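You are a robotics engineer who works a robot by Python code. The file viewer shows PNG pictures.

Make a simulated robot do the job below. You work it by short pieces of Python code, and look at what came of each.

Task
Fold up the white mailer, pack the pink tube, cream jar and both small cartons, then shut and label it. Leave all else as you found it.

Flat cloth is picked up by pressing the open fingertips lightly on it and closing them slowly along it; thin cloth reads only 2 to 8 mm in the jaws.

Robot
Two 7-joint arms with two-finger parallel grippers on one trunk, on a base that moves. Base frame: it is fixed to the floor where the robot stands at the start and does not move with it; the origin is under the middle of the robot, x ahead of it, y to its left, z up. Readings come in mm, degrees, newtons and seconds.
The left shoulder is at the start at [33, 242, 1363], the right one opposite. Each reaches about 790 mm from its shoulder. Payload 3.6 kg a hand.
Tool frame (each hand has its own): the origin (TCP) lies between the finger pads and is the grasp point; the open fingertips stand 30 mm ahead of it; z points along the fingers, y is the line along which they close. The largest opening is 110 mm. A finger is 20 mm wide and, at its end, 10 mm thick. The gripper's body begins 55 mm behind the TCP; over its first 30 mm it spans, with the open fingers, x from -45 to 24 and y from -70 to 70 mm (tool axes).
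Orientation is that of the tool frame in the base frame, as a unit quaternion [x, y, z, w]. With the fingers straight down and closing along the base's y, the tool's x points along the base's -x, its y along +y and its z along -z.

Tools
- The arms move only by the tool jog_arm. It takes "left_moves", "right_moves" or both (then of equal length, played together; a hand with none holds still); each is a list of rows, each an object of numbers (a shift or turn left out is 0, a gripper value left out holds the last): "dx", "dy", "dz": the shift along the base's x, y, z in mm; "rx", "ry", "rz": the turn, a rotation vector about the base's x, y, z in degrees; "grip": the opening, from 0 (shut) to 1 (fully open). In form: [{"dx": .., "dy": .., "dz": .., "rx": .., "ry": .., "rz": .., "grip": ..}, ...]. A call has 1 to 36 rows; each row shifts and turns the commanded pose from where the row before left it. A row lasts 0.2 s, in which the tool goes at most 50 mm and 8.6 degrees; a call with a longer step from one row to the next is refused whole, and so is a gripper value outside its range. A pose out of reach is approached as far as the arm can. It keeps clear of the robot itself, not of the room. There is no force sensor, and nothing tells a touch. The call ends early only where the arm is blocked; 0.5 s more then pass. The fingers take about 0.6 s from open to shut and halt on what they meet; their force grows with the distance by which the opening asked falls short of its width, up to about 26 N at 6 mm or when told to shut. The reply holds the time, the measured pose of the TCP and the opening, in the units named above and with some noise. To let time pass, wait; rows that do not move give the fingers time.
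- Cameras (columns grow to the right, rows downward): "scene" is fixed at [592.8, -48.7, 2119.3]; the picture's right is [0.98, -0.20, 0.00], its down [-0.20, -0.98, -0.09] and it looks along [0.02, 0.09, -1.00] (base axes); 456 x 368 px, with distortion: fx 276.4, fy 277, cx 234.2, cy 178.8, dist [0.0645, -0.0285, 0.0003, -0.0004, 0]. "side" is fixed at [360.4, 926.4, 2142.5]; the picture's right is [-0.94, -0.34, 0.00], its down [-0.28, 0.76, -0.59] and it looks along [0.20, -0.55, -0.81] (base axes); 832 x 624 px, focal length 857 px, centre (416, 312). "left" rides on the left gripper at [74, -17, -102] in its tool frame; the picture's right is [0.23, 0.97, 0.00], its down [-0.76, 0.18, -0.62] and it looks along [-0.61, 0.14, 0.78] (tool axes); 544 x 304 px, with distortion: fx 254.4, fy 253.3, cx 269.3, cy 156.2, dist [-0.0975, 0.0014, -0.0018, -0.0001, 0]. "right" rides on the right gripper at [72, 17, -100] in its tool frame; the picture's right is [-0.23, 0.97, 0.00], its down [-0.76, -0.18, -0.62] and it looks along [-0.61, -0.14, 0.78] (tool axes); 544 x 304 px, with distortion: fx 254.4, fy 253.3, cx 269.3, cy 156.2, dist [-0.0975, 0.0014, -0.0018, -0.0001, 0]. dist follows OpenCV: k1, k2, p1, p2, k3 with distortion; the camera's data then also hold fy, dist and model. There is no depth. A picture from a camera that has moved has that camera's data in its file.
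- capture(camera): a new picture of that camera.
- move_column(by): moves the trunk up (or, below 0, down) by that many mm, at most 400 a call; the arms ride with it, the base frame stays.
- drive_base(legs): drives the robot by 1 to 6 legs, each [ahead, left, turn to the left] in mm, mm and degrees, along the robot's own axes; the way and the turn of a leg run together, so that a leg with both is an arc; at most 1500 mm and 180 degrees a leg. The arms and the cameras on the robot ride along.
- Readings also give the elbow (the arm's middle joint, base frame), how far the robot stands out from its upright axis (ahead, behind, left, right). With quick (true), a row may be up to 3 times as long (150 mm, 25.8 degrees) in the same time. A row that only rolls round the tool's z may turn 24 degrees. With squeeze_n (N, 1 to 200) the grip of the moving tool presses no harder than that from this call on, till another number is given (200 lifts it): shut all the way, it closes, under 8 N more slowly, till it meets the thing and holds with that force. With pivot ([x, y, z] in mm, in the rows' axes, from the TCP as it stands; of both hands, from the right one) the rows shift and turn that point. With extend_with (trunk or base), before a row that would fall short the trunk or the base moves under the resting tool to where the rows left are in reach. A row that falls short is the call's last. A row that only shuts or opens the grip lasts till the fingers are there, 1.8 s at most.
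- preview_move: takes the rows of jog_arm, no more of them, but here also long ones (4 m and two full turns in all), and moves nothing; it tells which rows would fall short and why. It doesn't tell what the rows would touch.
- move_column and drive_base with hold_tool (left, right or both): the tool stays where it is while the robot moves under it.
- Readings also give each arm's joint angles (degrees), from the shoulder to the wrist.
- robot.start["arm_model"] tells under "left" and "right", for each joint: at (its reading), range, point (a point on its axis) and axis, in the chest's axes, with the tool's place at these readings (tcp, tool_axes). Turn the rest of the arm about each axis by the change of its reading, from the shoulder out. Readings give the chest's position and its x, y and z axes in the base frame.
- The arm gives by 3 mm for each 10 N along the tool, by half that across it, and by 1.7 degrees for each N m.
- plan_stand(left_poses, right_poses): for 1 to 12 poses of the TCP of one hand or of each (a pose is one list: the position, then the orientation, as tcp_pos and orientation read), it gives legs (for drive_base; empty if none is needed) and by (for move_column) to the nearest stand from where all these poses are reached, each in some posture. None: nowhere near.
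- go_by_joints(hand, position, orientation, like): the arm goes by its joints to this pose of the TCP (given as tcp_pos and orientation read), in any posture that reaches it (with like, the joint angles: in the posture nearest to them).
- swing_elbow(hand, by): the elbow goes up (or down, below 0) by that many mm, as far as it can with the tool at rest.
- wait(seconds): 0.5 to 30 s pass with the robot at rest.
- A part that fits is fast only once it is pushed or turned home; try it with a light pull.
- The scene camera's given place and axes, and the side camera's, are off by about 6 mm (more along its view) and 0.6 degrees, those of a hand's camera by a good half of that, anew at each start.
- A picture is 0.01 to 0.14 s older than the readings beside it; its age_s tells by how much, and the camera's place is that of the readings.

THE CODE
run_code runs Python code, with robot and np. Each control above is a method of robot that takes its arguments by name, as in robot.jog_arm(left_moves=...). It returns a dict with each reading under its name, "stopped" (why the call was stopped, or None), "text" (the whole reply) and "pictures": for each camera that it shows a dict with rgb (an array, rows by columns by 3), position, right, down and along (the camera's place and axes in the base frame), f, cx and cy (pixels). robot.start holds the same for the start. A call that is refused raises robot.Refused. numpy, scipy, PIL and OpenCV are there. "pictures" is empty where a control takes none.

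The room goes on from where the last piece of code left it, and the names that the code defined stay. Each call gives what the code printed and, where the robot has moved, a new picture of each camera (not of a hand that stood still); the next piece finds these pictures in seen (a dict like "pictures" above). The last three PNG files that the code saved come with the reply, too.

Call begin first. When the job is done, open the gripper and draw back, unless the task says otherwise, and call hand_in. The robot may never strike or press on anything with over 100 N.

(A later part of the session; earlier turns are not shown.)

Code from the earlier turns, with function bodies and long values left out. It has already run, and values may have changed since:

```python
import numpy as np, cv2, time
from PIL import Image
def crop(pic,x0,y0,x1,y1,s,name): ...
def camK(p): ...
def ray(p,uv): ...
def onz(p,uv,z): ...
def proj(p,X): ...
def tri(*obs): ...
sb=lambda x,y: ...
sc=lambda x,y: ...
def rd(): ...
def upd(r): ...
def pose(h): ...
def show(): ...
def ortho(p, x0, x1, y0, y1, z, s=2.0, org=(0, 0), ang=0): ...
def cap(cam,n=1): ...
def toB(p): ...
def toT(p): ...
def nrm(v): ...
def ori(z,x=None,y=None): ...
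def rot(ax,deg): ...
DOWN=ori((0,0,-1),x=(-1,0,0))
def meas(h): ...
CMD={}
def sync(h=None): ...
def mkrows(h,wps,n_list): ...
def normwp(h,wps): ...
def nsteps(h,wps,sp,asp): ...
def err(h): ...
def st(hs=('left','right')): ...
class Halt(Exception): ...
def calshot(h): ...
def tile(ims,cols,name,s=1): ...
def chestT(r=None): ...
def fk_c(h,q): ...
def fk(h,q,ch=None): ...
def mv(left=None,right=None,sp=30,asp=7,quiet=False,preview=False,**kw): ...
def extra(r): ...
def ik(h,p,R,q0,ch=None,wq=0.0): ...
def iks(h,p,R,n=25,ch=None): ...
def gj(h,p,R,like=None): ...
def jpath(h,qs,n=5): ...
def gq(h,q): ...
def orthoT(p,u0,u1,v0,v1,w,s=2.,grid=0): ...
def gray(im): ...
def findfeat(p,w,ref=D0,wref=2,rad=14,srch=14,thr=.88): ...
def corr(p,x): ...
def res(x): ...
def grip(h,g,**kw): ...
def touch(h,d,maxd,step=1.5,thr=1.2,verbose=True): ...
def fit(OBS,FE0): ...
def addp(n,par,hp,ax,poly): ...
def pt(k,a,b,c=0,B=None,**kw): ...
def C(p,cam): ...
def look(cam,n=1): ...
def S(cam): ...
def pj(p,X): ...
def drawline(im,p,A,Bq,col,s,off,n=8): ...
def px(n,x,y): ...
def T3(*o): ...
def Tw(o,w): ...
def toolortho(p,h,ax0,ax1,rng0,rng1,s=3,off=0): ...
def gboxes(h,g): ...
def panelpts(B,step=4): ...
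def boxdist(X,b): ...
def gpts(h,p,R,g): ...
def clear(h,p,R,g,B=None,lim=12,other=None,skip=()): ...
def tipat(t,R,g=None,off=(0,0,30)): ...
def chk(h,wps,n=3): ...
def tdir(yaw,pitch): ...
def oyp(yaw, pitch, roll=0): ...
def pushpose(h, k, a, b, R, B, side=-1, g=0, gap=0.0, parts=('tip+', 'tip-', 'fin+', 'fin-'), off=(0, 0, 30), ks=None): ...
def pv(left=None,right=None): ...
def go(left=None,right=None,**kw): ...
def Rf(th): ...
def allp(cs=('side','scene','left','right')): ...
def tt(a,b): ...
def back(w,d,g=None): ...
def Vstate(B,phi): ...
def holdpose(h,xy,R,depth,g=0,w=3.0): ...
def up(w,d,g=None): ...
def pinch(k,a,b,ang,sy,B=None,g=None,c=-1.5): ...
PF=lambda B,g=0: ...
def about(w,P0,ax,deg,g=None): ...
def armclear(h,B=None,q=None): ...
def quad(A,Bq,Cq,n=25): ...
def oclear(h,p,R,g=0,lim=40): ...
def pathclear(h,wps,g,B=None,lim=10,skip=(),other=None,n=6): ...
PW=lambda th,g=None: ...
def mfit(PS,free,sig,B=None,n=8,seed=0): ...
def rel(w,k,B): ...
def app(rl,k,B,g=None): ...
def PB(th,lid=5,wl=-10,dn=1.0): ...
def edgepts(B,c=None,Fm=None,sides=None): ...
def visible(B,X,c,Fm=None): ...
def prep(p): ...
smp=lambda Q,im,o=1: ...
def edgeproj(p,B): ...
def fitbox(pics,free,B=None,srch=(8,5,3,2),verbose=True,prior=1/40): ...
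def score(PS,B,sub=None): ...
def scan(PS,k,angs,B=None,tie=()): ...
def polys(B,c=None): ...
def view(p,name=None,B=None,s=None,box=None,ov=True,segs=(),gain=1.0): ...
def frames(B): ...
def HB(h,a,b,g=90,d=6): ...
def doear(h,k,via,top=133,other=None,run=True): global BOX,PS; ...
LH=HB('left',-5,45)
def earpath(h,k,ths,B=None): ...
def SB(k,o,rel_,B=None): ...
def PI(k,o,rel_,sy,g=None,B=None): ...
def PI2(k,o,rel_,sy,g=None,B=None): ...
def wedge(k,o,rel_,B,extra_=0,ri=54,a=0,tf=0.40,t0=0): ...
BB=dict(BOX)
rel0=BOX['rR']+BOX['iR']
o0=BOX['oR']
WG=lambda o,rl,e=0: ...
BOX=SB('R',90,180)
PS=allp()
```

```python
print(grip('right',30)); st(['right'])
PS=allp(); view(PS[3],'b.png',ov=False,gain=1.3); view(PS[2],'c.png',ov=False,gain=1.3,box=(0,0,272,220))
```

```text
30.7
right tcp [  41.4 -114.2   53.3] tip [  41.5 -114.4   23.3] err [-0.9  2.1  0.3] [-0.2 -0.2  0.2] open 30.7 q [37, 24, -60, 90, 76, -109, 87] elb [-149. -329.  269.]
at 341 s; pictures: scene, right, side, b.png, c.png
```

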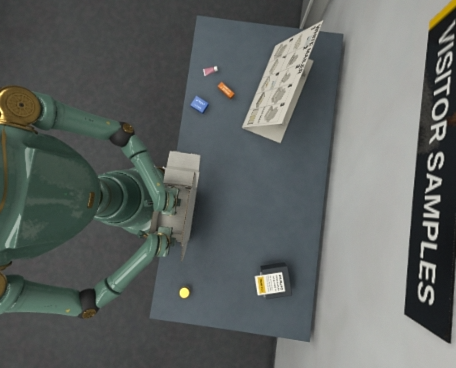

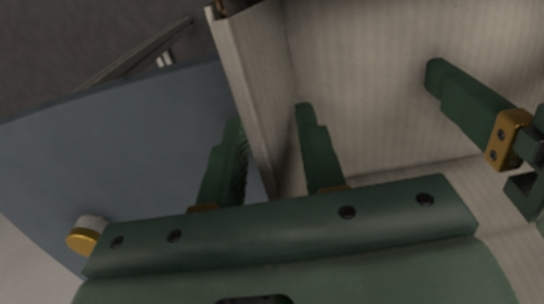

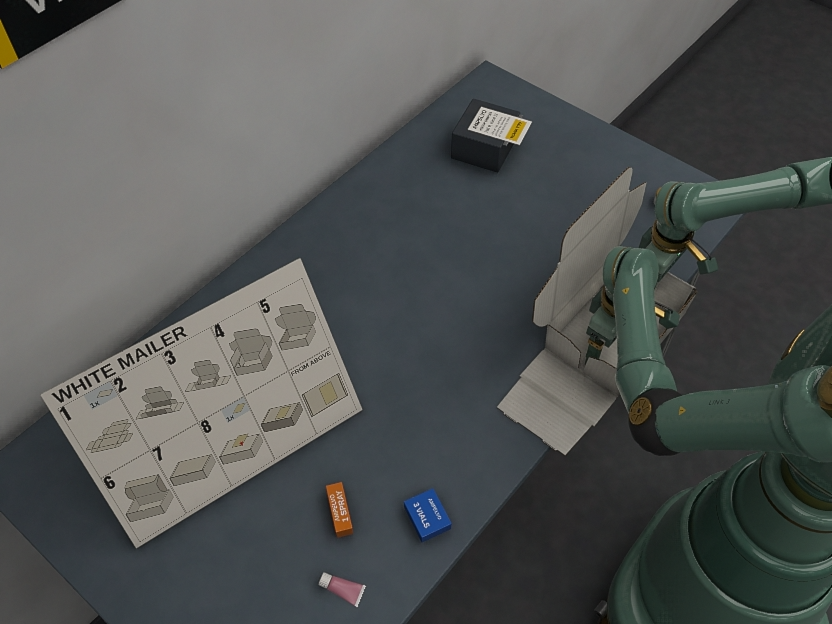

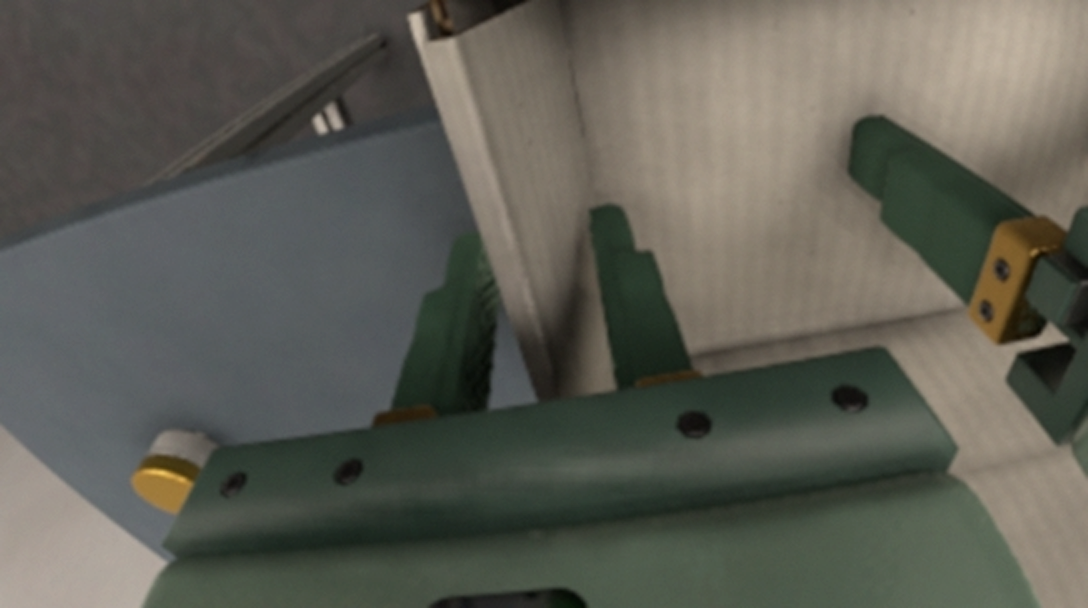

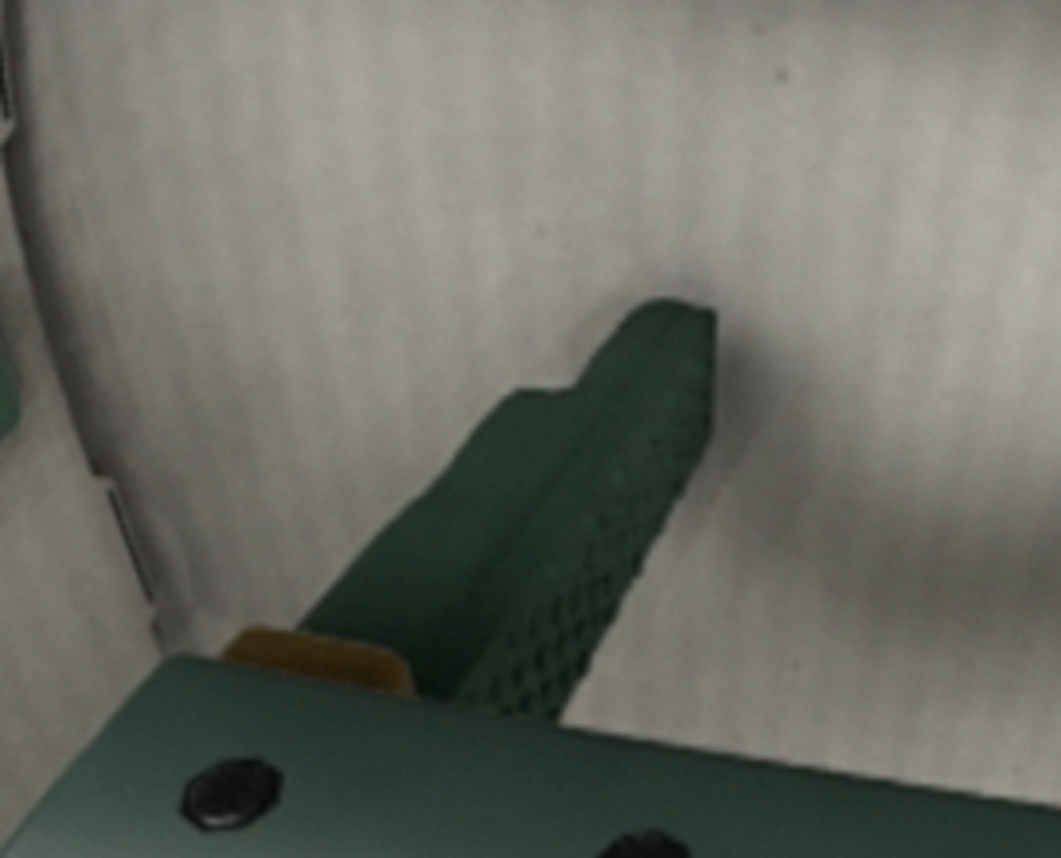

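```python
BOX['hc']=-1.5
w=WG(90,180); wl=(w[0]+[0,0,-10],w[1],30)
go(right=[wl],sp=5); print(grip('right',0)); st(['right'])
P1=allp(('left','right'))
go(right=[(wl[0]+[0,0,-4],wl[1],0)],sp=2)
P2=allp(('left','right'))
def zoom(p,box,s,gain=1.3): return view(p,None,box=box,s=s,ov=False,gain=gain)
tile([zoom(P1[0],(0,80,70,190),6),zoom(P2[0],(0,80,70,190),6)],2,'a.png')
tile([zoom(P1[1],(190,0,320,130),5),zoom(P2[1],(190,0,320,130),5)],2,'b.png')
```

```text
right tcp [  40.8 -115.4   44.7] tip [  40.9 -115.5   14.7] err [-1.5  0.9  1.7] [-0.2 -0.2  0.2] open 30.7 q [36, 23, -60, 88, 74, -107, 85] elb [-152. -327.  263.]
8.7
right tcp [  40.2 -115.4   43.3] tip [  40.4 -115.5   13.3] err [-2.1  0.9  0.3] [-0.1 -0.2  0.1] open 8.7 q [36, 24, -60, 88, 74, -107, 86] elb [-154. -330.  262.]
right tcp [  40.2 -115.4   43.2] tip [  40.4 -115.5   13.2] err [-2.1  0.9  4.2] [-0.2 -0.3  0.1] open 8.6 q [36, 23, -60, 88, 74, -107, 85] elb [-151. -329.  267.]
at 343 s; pictures: scene, right, side, a.png, b.png
```

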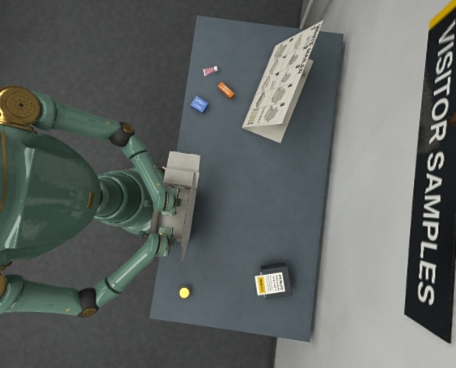

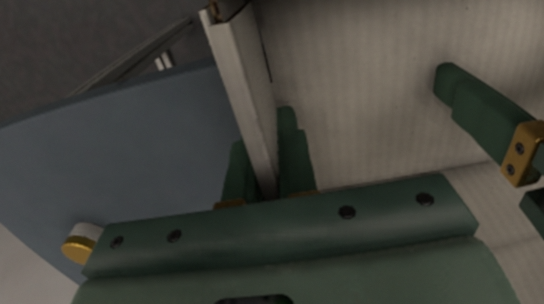

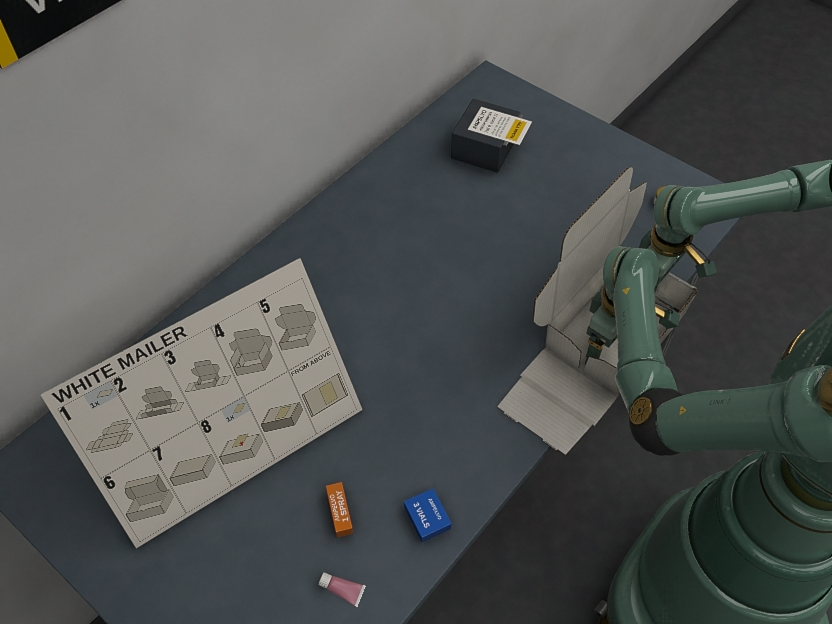

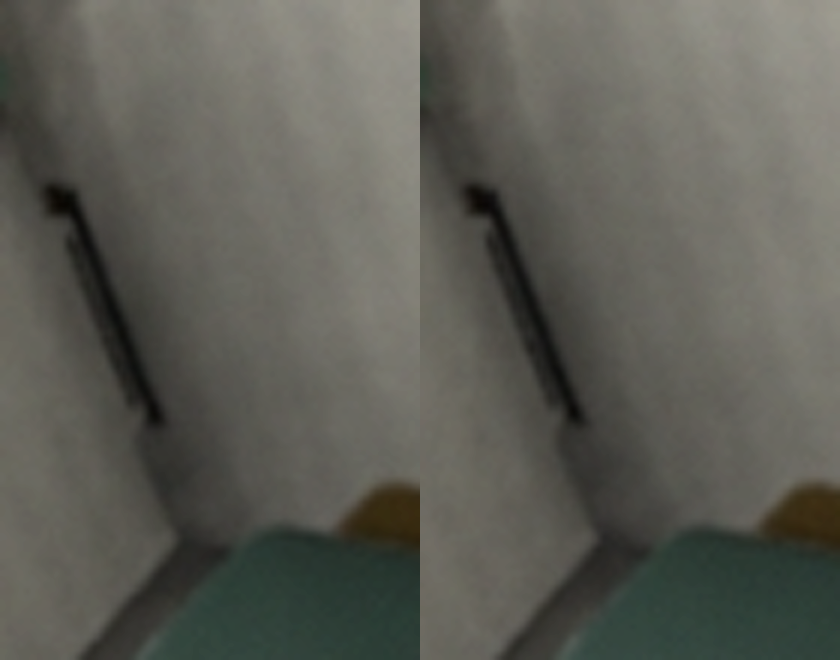

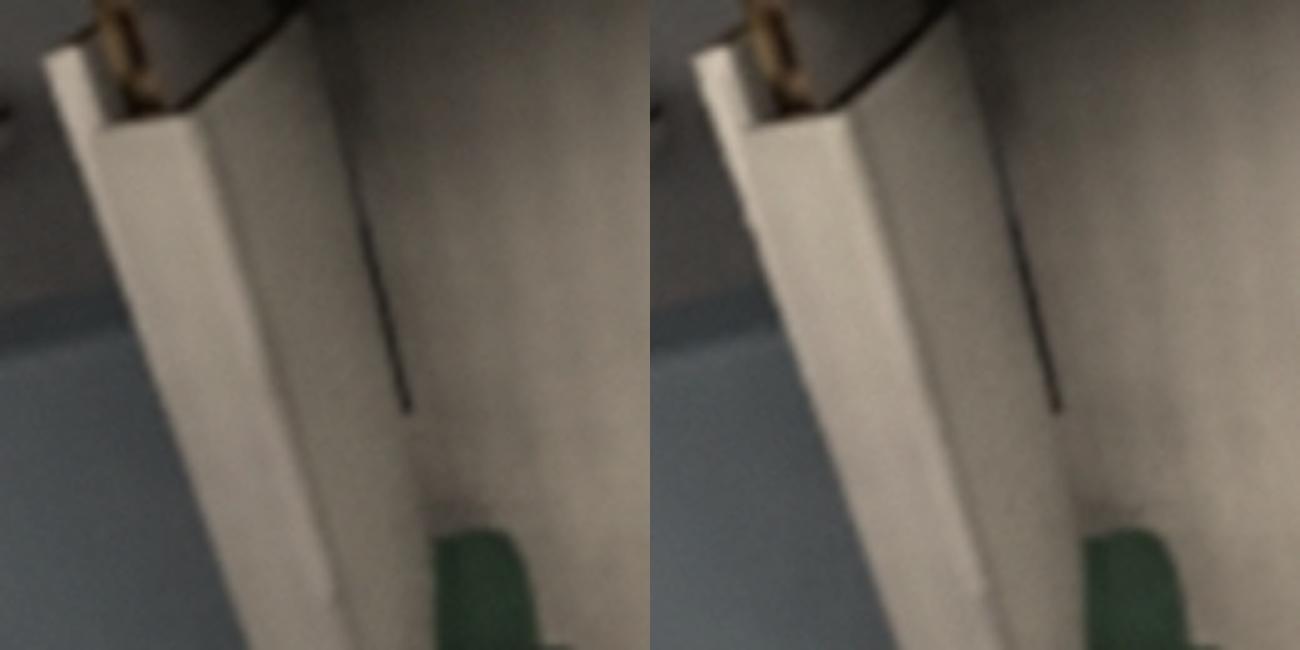

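```python
ims=[zoom(P2[0],(0,80,70,190),5)]
for g in(6,9.5,13,17,22):
    o=grip('right',g); print(g,o,err('right')[0]); ims.append(zoom(look('left'),(0,80,70,190),5))
tile(ims,3,'a.png')
view(look('right'),'b.png',ov=False,gain=1.3)
```

```text
6 8.9 [-2.1  0.9  4.1]
9.5 11.3 [-1.1  2.6 -0.1]
13 13.6 [-2.9  2.   1.7]
17 17.0 [-3.1  2.   1.8]
22 22.2 [-3.   1.9  1.4]
at 347 s; pictures: scene, right, side, a.png, b.png
```

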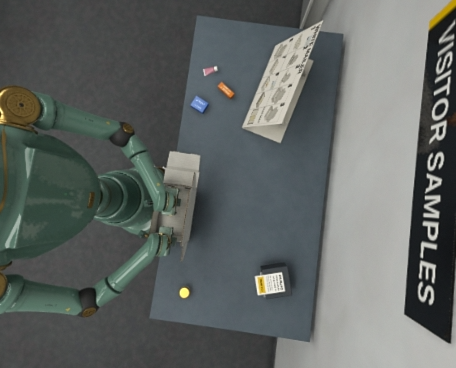

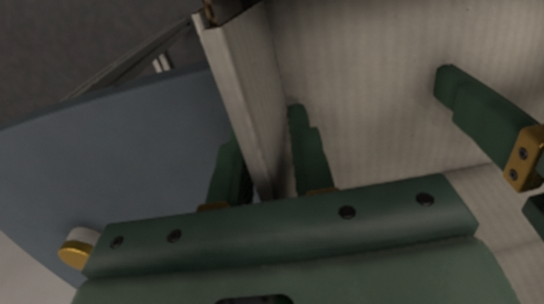

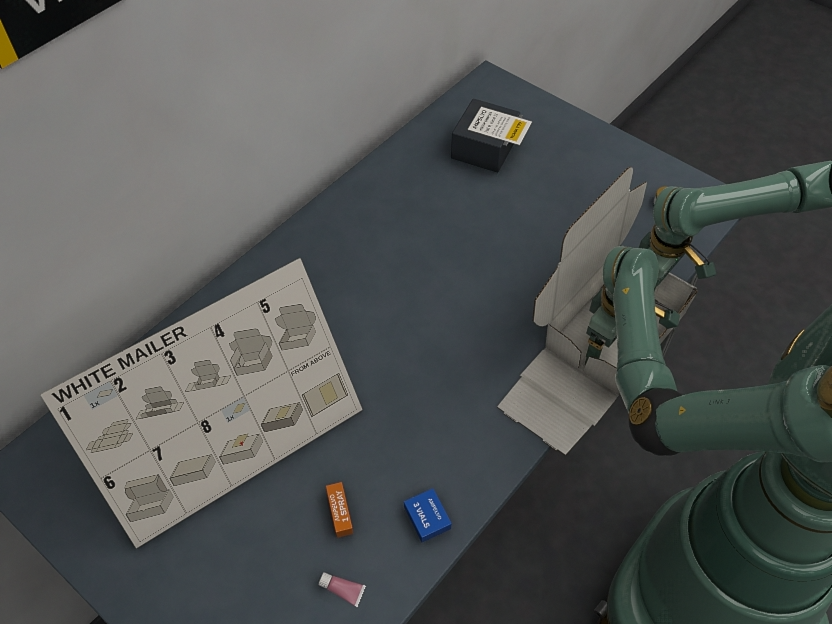

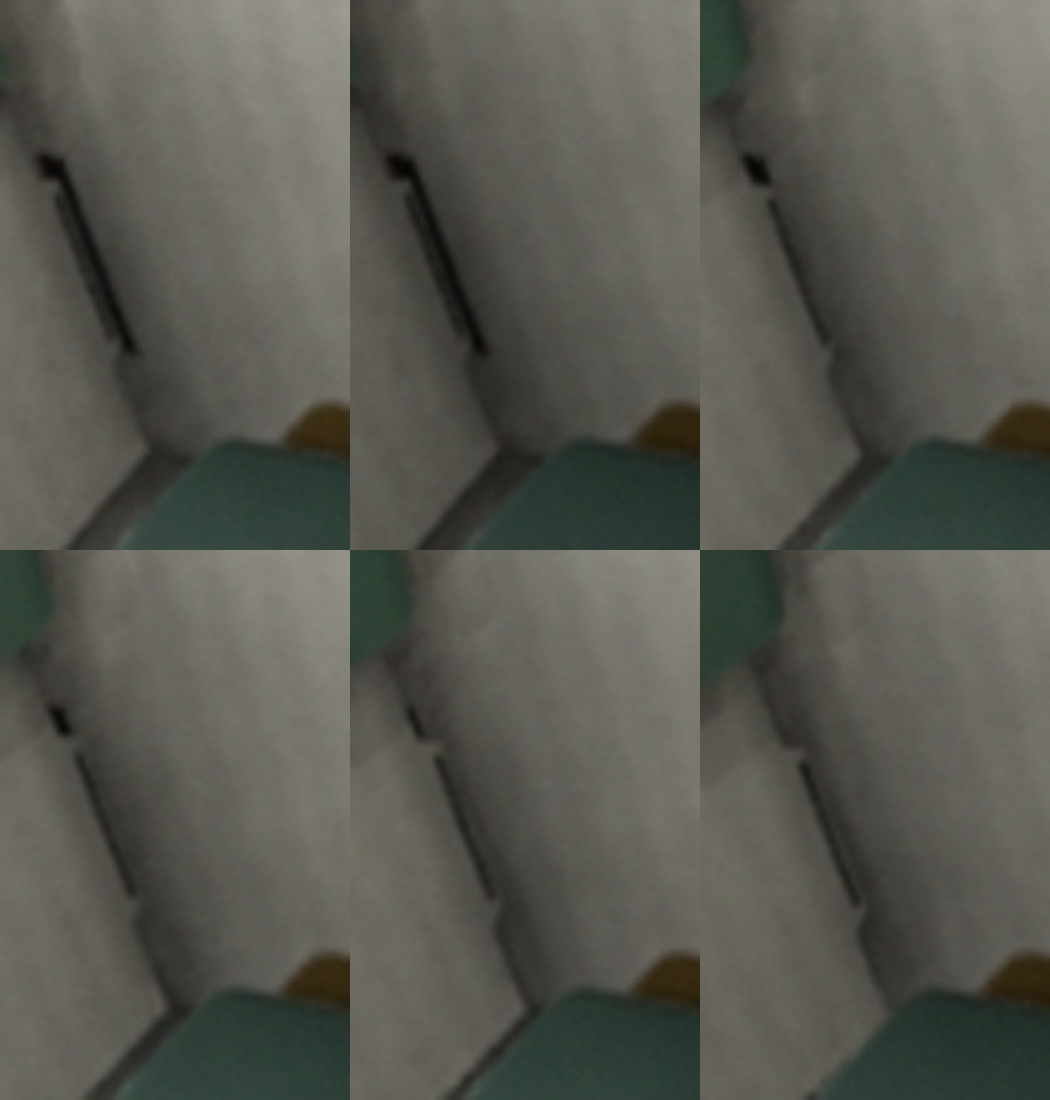

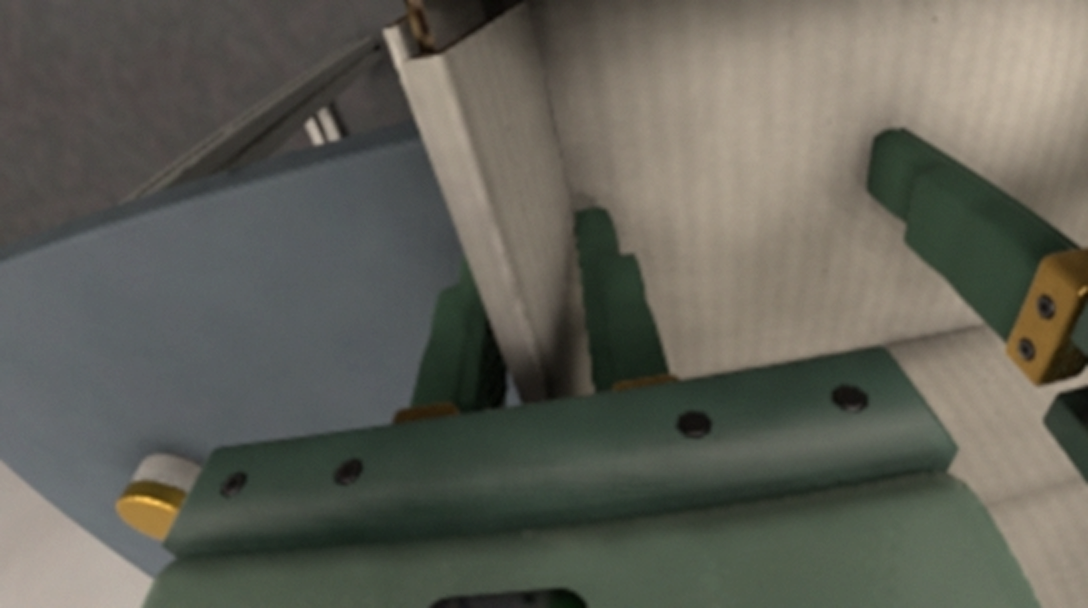

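```python
w=WG(90,180); wl=(w[0]+[1,0,6],w[1],22)
go(right=[wl],sp=5); print(grip('right',0)); st(['right'])
ims=[zoom(look('left'),(0,80,70,190),5)]; im2=[zoom(look('right'),(190,0,300,110),4)]
for d in(4,7,10,13,16):
    mv(right=[(wl[0]+[0,0,-d],wl[1],0)],sp=2,quiet=True); e=err('right')[0]; print(d,e,meas('right')[0][2].round(1),rd()['right_opening'])
    ims.append(zoom(look('left'),(0,80,70,190),5)); im2.append(zoom(look('right'),(190,0,300,110),4))
    if e[2]>13: break
tile(ims,3,'a.png');tile(im2,3,'b.png')
```

```text
right tcp [  42.4 -114.9   59.4] tip [  42.6 -114.7   29.4] err [-0.9  1.4  0.4] [ 0.4 -0.3  0.1] open 21.9 q [37, 24, -60, 90, 77, -109, 88] elb [-150. -333.  272.]
8.2
right tcp [  40.8 -114.8   58.9] tip [  40.9 -114.8   28.9] err [-2.6  1.5 -0.1] [-0.1 -0.2 -0. ] open 8.2 q [37, 24, -60, 90, 77, -110, 88] elb [-150. -333.  272.]
4 [-2.5  1.4  3.8] 58.8 8.1
7 [-2.5  1.4  6.7] 58.7 8.1
10 [-2.5  1.4  9.6] 58.6 8.1
13 [-1.9 -0.1 12.2] 58.2 8.2
16 [-0.2  1.  11.8] 54.8 8.6
at 352 s; pictures: scene, right, side, a.png, b.png
```

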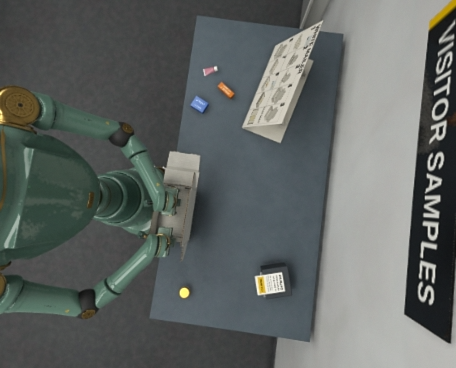

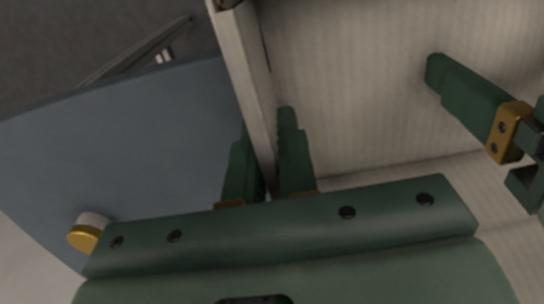

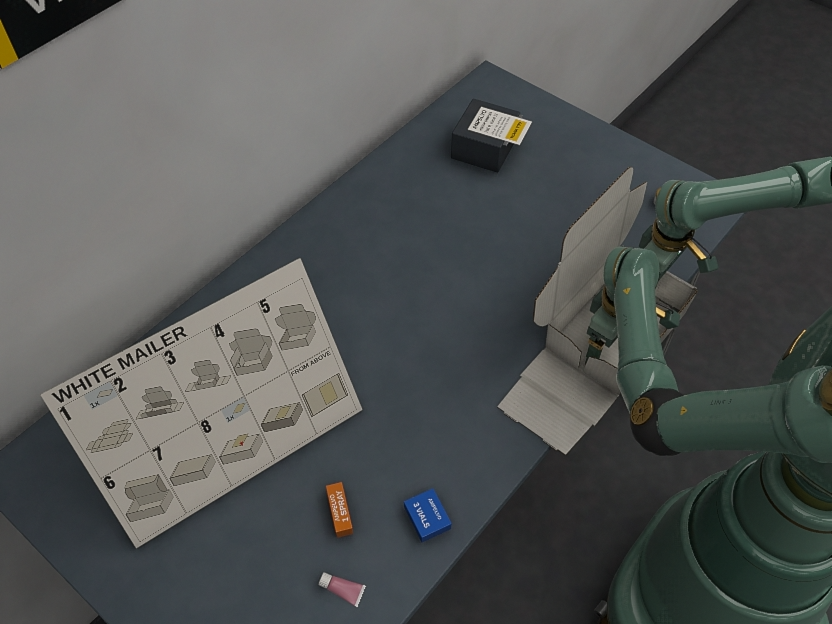

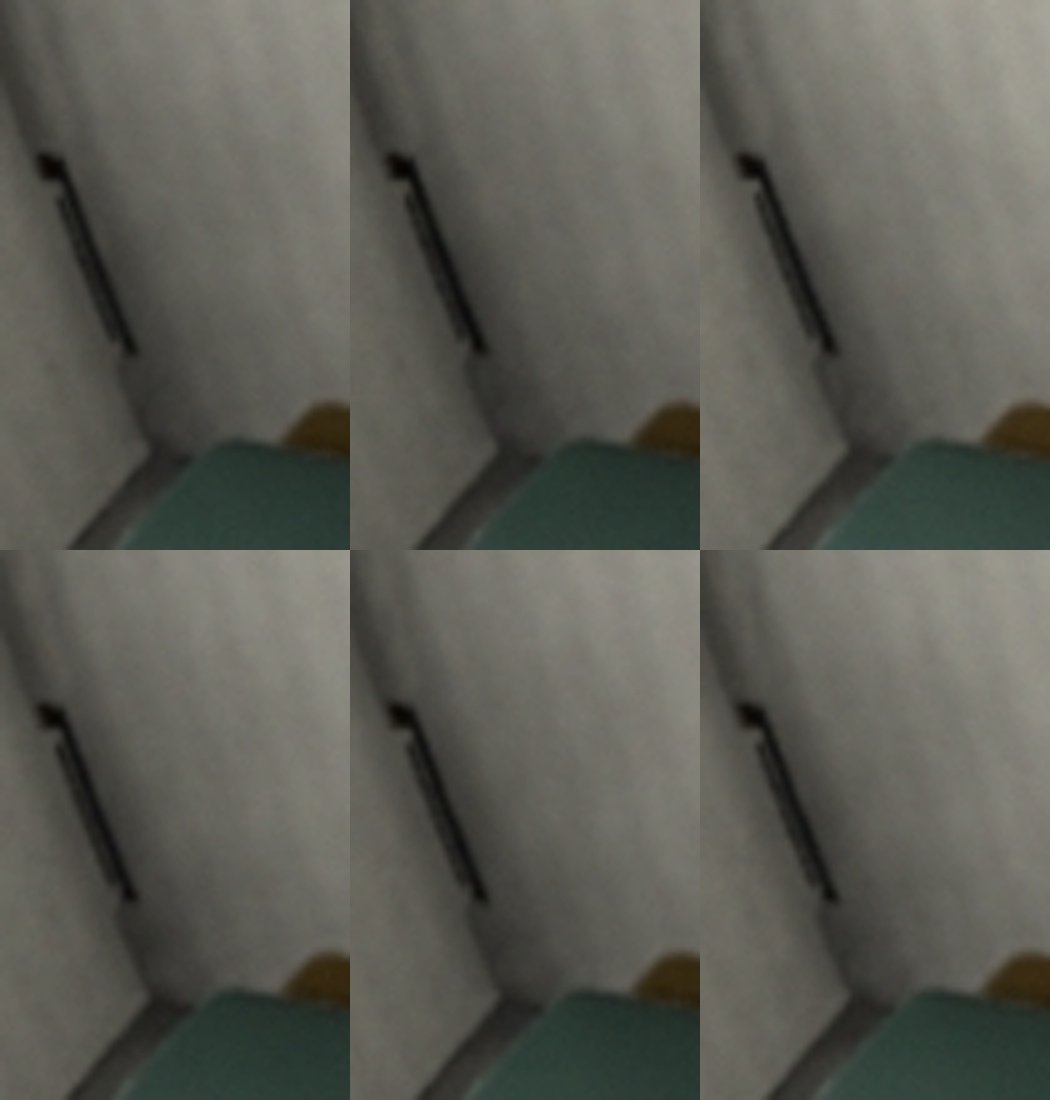

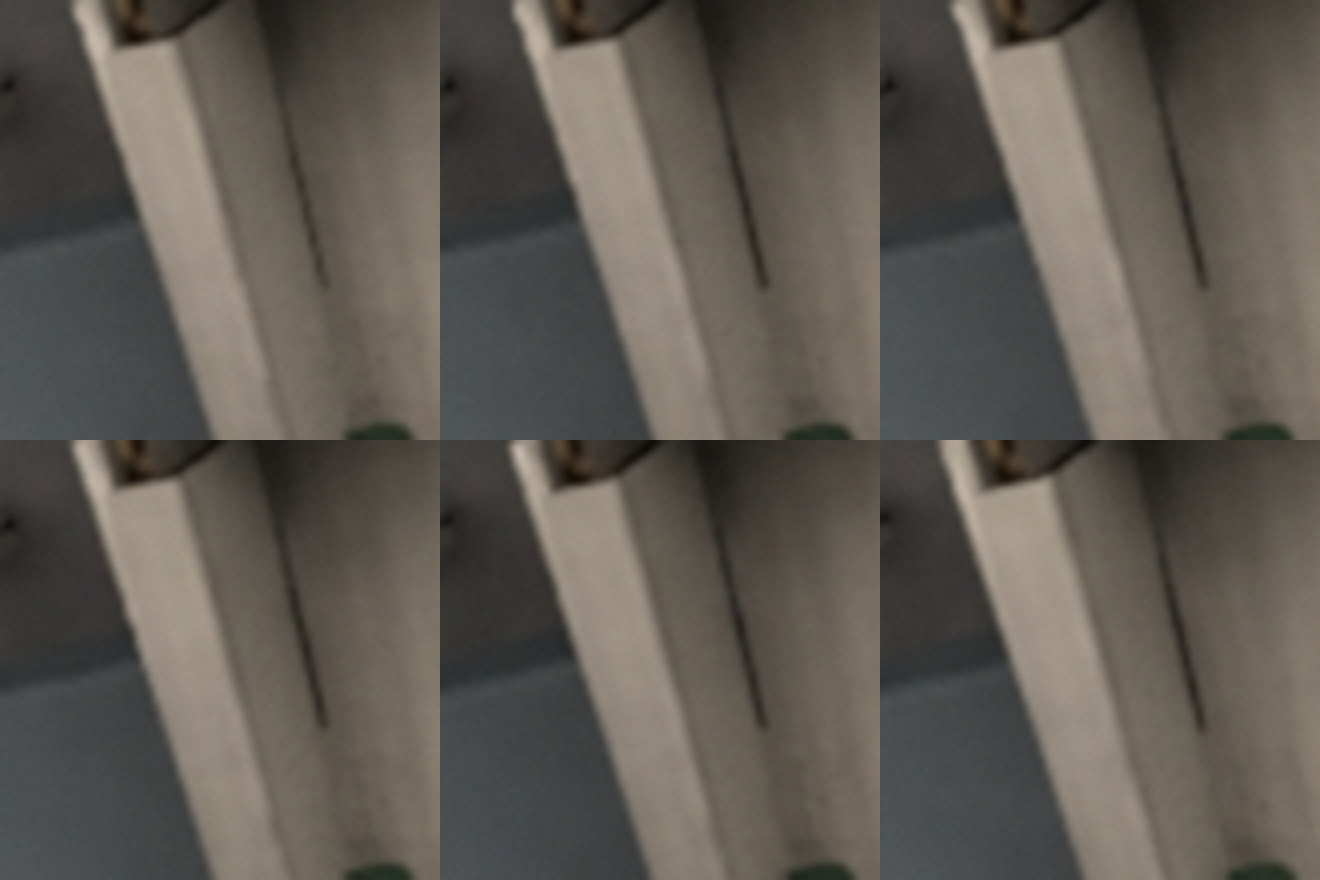

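```python
mv(right=[(CMD['right'][0]+[0,0,9.5],)],sp=3)
go(left=[up(LH,120)])
def campose(h,pos,target,upv=(0,0,1)):
    # tool pose that puts the hand camera at pos looking at target, with the target in the upper part of the picture
    cp=np.array([74,-17,-102.]) if h=='left' else np.array([72,17,-100.])
    al=nrm([-0.40,0.14 if h=='left' else -0.14,0.905])
    d=nrm(np.array(target,float)-pos); upv=np.array(upv,float)
    A=ori(al,x=(1,0,0)); Bm=ori(d,x=upv); R=Bm*A.inv()
    return (np.array(pos,float)-R.apply(cp),R,None)
# flat left tabs from above, fingers open
w1=campose('left',(20,262,95),(42,268,2),(-1,0,0)); w1=(w1[0]+[0,0,25],w1[1],110)
print(w1[0],w1[1].as_matrix().round(2),clear('left',*w1,BOX,12),oclear('left',*w1))
```

```text
right tcp [  43.1 -115.3   54.8] tip [  43.5 -115.5   24.8] err [-0.2  1.   2.3] [-0.3 -0.8  0.1] open 8.4 q [37, 24, -60, 90, 76, -109, 87] elb [-149. -332.  268.]
left tcp [ 35.8  44.8 147.6] tip [ 35.7  44.7 117.6] err [-1.3  0.2  0.6] [-0.1  0.1 -0.1] open 90.5 q [44, 10, -59, 93, 91, -134, 111] elb [-117.  287.  280.]
[ 74.3 270.6   5.3] [[-1.  -0.  -0.2]
 [-0.   1.  -0.1]
 [ 0.2 -0.1 -1. ]] [(-13.3, 'tip-', 'TABLE'), (-12.8, 'tip+', 'TABLE'), (-4.4, 'tip-', 'iL'), (-2.4, 'fin+', 'TABLE'), (7.1, 'fin-', 'iL'), (7.3, 'tip-', 'rL'), (8.3, 'fin-', 'TABLE'), (9.5, 'fin-', 'rL')] []
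at 354 s; pictures: scene, left, side
```

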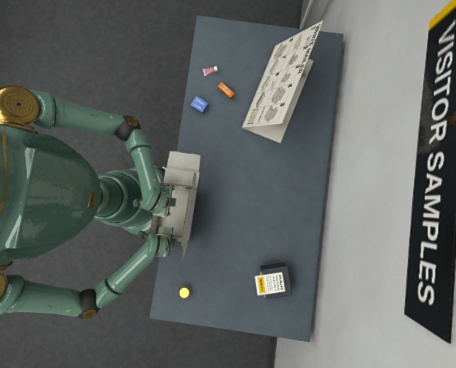

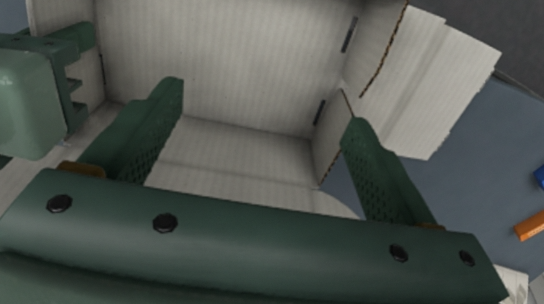

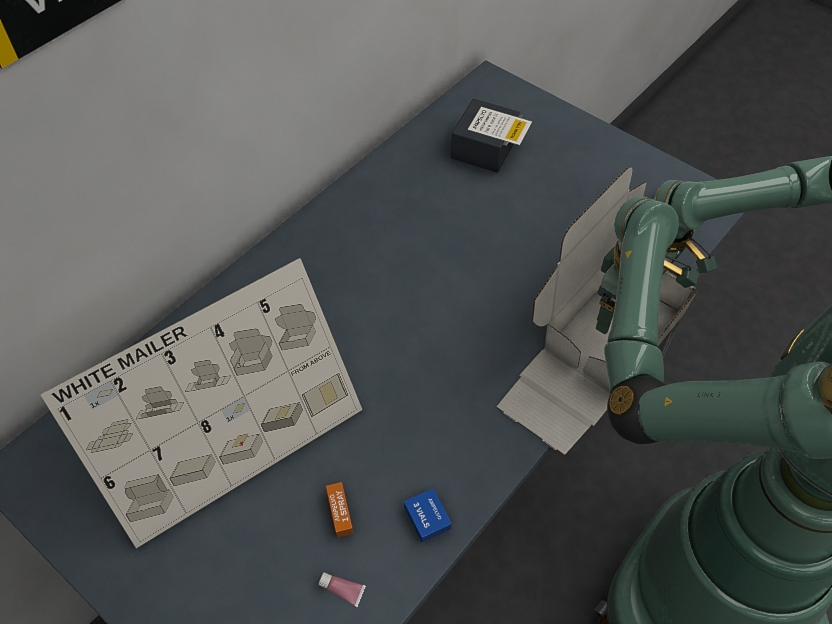

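```python
W=[tipat((35,120,135),DOWN,40),tipat((40,210,110),oyp(-70,50),40),tipat((70,200,26),oyp(-90,44),40)]
print(pathclear('left',W,90,lim=8)); go(left=W)
p=look('left',3); uv=pj(p,pt('iL',40.5,273))[0].astype(int); print(uv)
view(p,'a.png',ov=False,gain=1.3)
view(p,'b.png',box=(max(0,uv[0]-80),max(0,uv[1]-35),uv[0]+80,uv[1]+35),ov=False,gain=1.4)
```

```text
[]
left tcp [ 69.7 221.9  46.8] tip [ 69.5 200.3  26. ] err [-0.3  0.3 -0. ] [-0.1  0.2 -0.2] open 40.2 q [25, 29, -28, 68, 110, -89, -64] elb [-206.  395.  256.]
[356  -1]
at 358 s; pictures: scene, left, side, a.png, b.png
```

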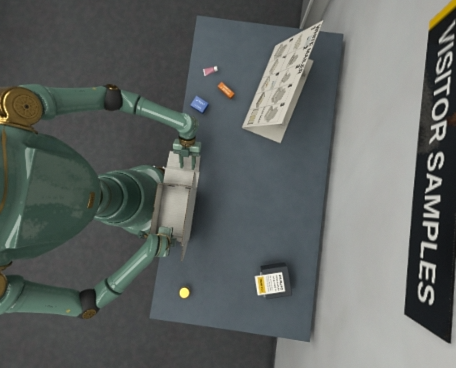

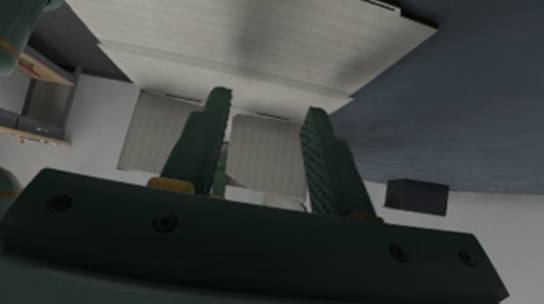

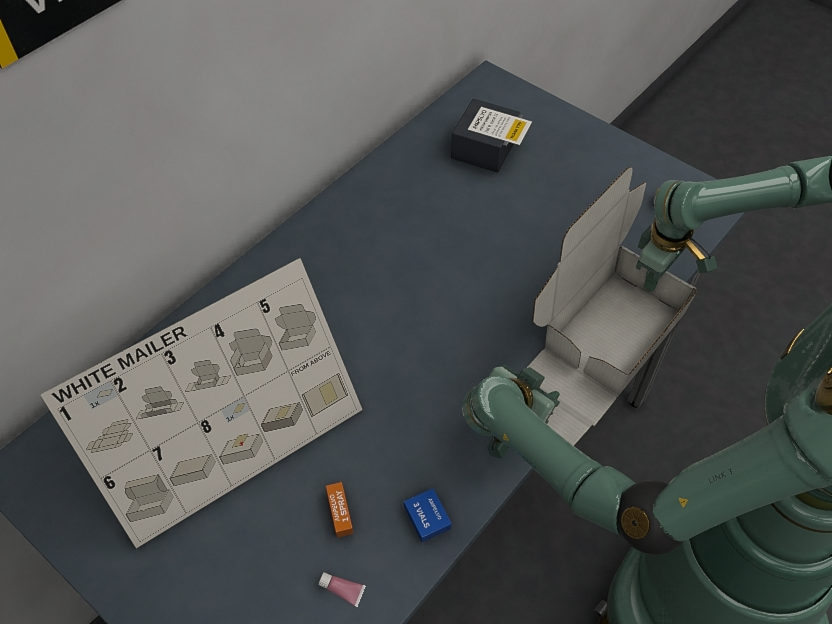

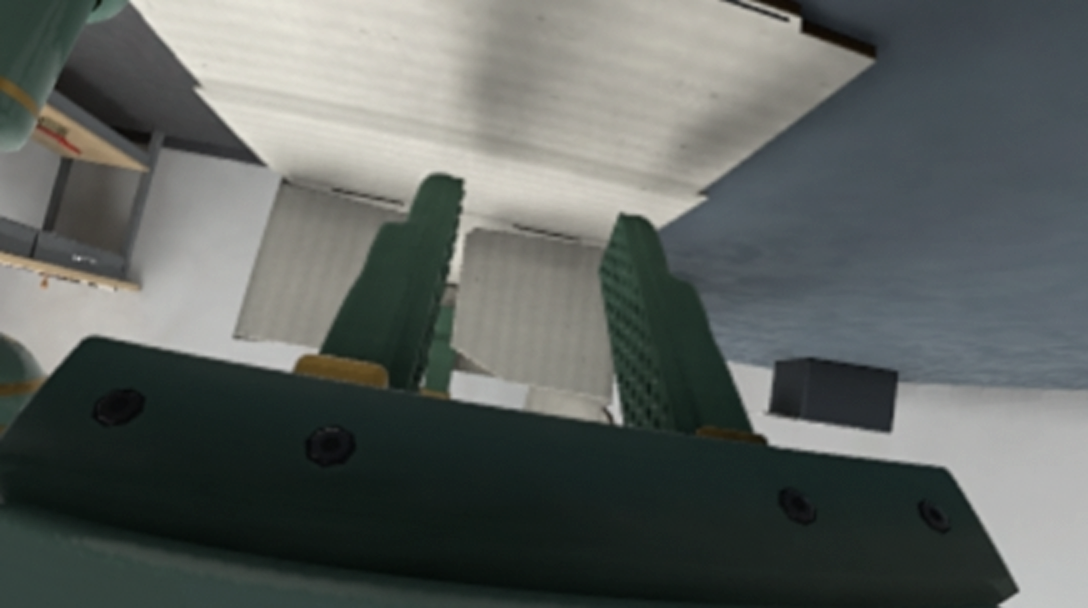

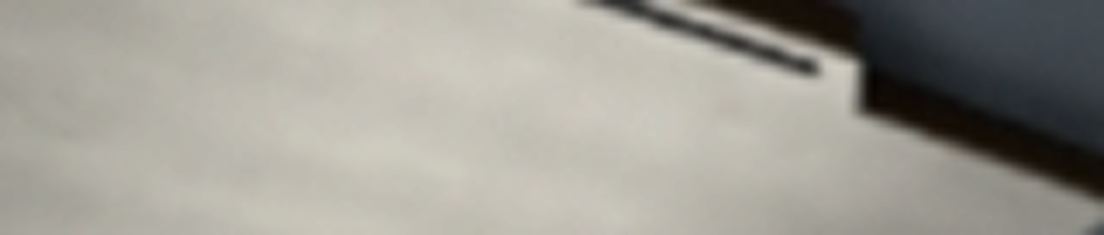

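```python
go(left=[tipat((75,228,30),oyp(-90,56),60)])
p=look('left',3); uv=pj(p,pt('iL',40.5,273))[0].astype(int); print(uv)
view(p,'a.png',ov=False,gain=1.1)
view(p,'b.png',box=(max(0,uv[0]-65),max(0,uv[1]-35),uv[0]+65,uv[1]+35),ov=False,gain=1.2)
Image.fromarray(orthoT(p,50,125,255,285,3,12,5)).rotate(90,expand=True).save('c.png')
```

```text
left tcp [ 74.2 243.9  54.7] tip [ 74.1 227.1  29.9] err [-0.8 -0.9 -0.2] [-0.1  0.1 -0.1] open 60.3 q [27, 33, -33, 75, 101, -90, -54] elb [-202.  413.  268.]
[312  26]
at 359 s; pictures: scene, left, side, a.png, b.png, c.png
```

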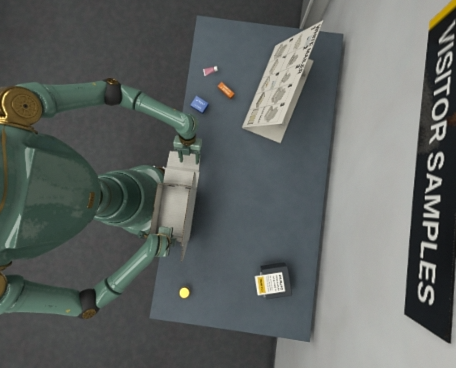

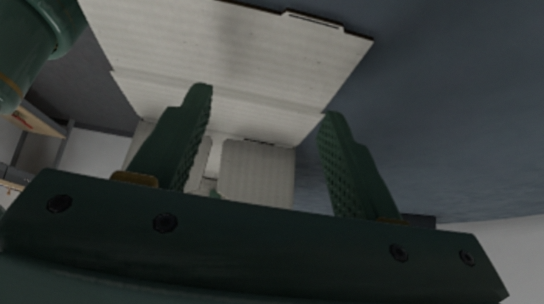

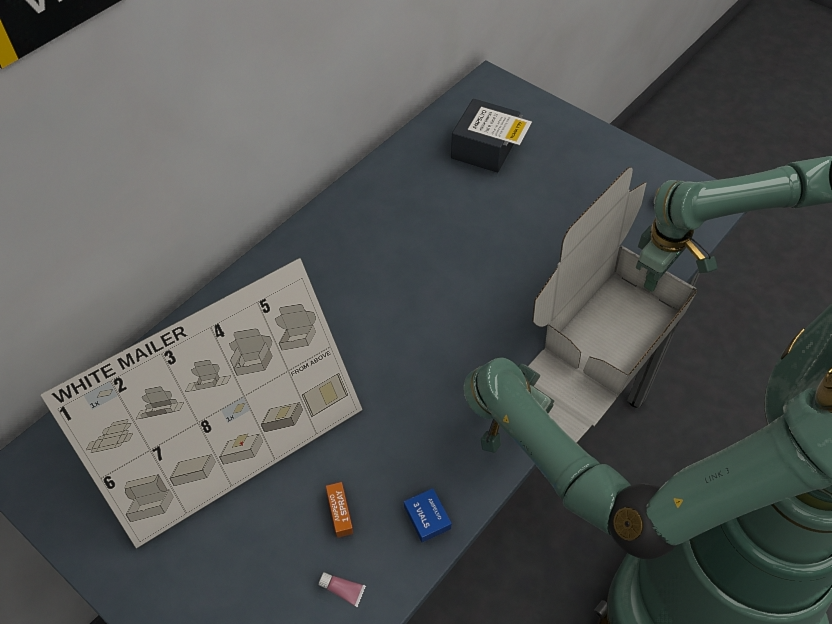

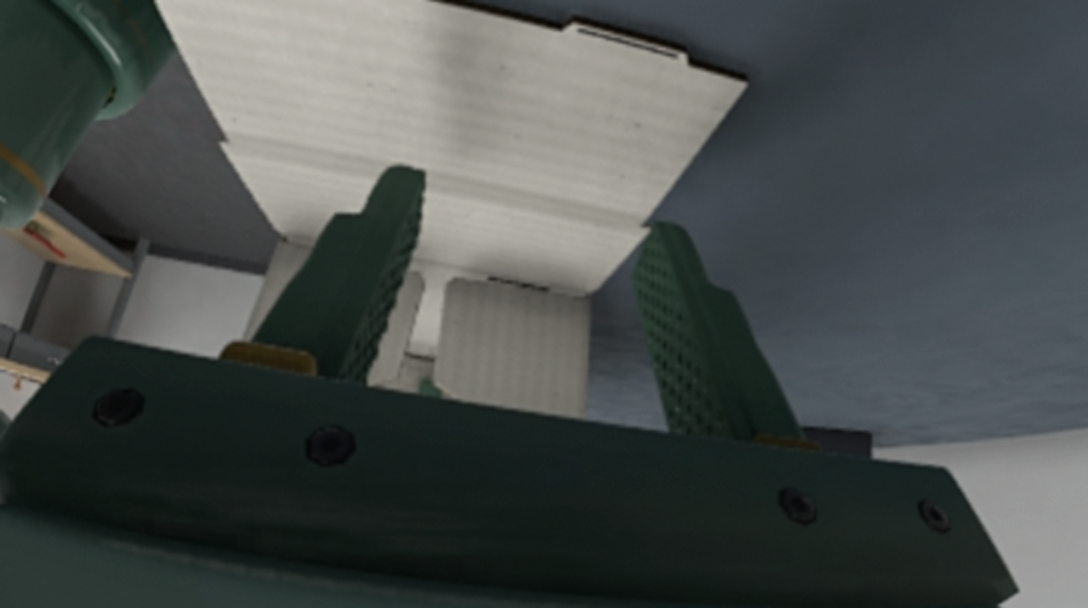

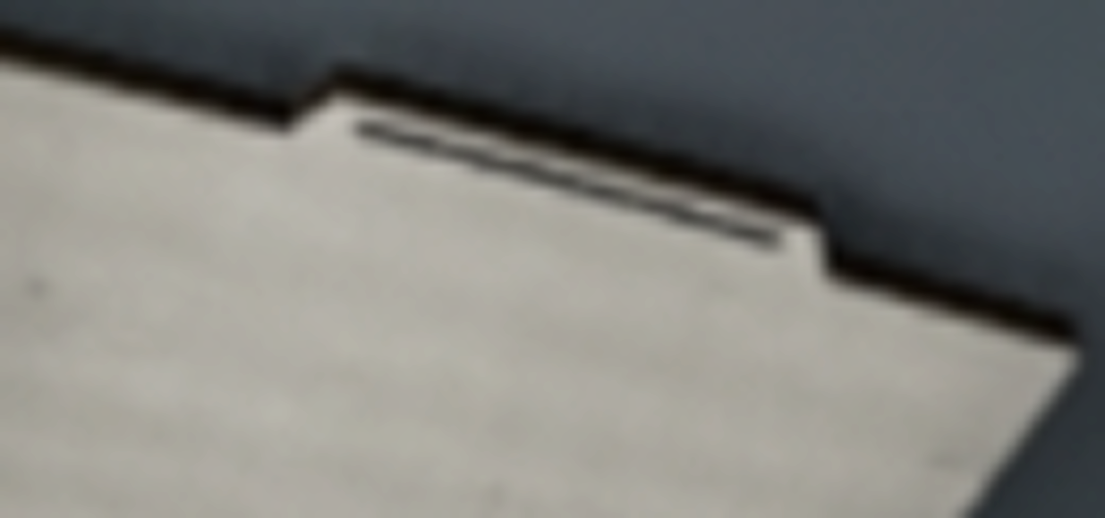

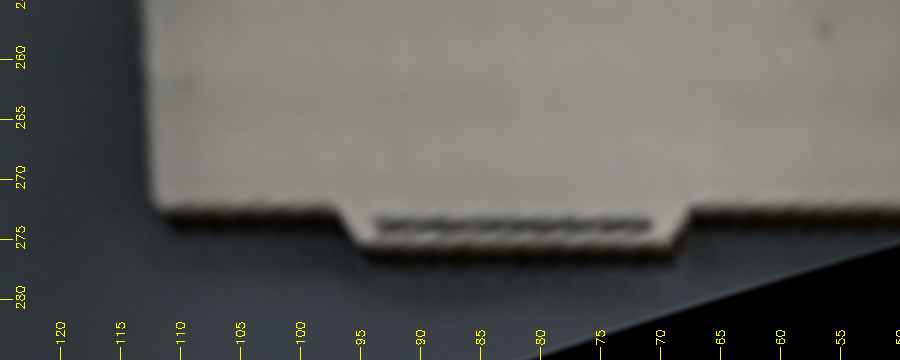

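```python
BOX=SB('R',90,180); RP=(*meas('right'),8.5)
W=[tipat((45,200,130),oyp(-90,50),0),tipat((42,-10,130),oyp(-90,50),0),tipat((42,-60,60),oyp(-90,44),0),tipat((42,-78,18),oyp(-90,42),0)]
print(pathclear('left',W,0,lim=8,other=RP)); print(pv(left=W))
```

```text
[(4.0, 'cam', 'eFL'), (15.1, 'mot', 'O:body'), (15.6, 'tip+', 'O:tip+'), (15.6, 'tip-', 'O:tip+'), (17.1, 'tip+', 'O:body'), (17.1, 'tip-', 'O:body')]
every row is in reach
at 359 s; pictures: scene, side
```

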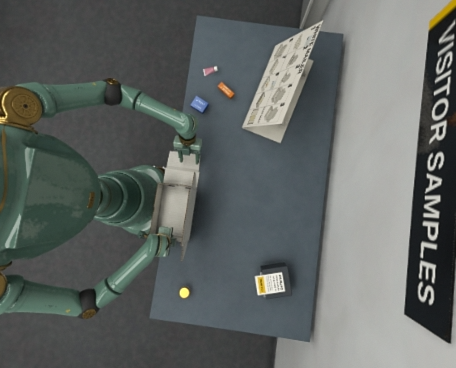

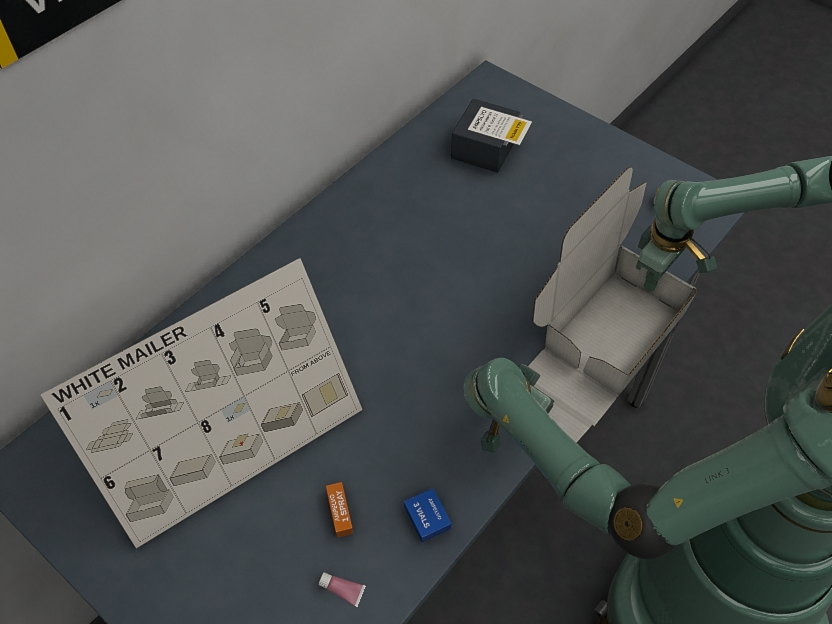

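```python
W=[tipat((45,200,130),oyp(-90,50),0),tipat((42,-15,130),oyp(-90,50),0),tipat((42,-66,70),oyp(-90,48),0),tipat((42,-76,30),oyp(-90,46),0),tipat((42,-78,16),oyp(-90,42),0)]
print(pathclear('left',W,0,lim=8,other=RP)); go(left=W,sp=20)
def tabview(name='a.png',k='R',h='left',n=3):
    p=look(h,n); s=1 if k=='L' else -1; ims=[]
    for a in(-40.5,40.5):
        # rectify onto the inner panel's face
        A,Wv=np.meshgrid(np.arange(a-28,a+28,1/14),np.arange(16,-8,-1/14))
        Rb,t=frames(BOX)['base']; X=np.stack([A,np.full_like(A,s*109.9),Wv],-1).reshape(-1,3)@Rb.T+t
        uv=pj(p,X).reshape(*A.shape,2).astype(np.float32); im=cv2.remap(p['rgb'],uv[...,0],uv[...,1],cv2.INTER_LANCZOS4)
        im=np.clip(im*(200/np.percentile(im,90)),0,255).astype(np.uint8)
        for w_ in range(-6,16,2): cv2.line(im,(0,int((16-w_)*14)),(12,int((16-w_)*14)),(255,255,0),1); cv2.putText(im,str(w_),(14,int((16-w_)*14)+4),0,.4,(255,255,0),1)
        ims.append(im)
    if name: tile(ims,2,name)
    return p,np.hstack(ims)
p,_=tabview('a.png'); view(p,'b.png',gain=1.2,ov=False)
```

```text
[(7.1, 'tip+', 'base'), (7.1, 'tip-', 'base'), (9.5, 'tip+', 'O:body'), (9.5, 'tip-', 'O:body'), (10.5, 'mot', 'O:body'), (11.6, 'fin+', 'O:body'), (11.6, 'fin-', 'O:body'), (15.7, 'tip+', 'O:tip+'), (15.7, 'tip-', 'O:tip+'), (17.5, 'tip+', 'O:fin+'), (17.5, 'tip-', 'O:fin+')]
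left tcp [ 41.7 -55.8  37. ] tip [ 41.5 -78.1  16.9] err [-0.3 -0.1  0.9] [ 0.   0.1 -0.2] open 0.0 q [27, 3, -45, 66, 82, -67, -50] elb [-184.  250.  228.]
at 365 s; pictures: scene, left, side, a.png, b.png
```

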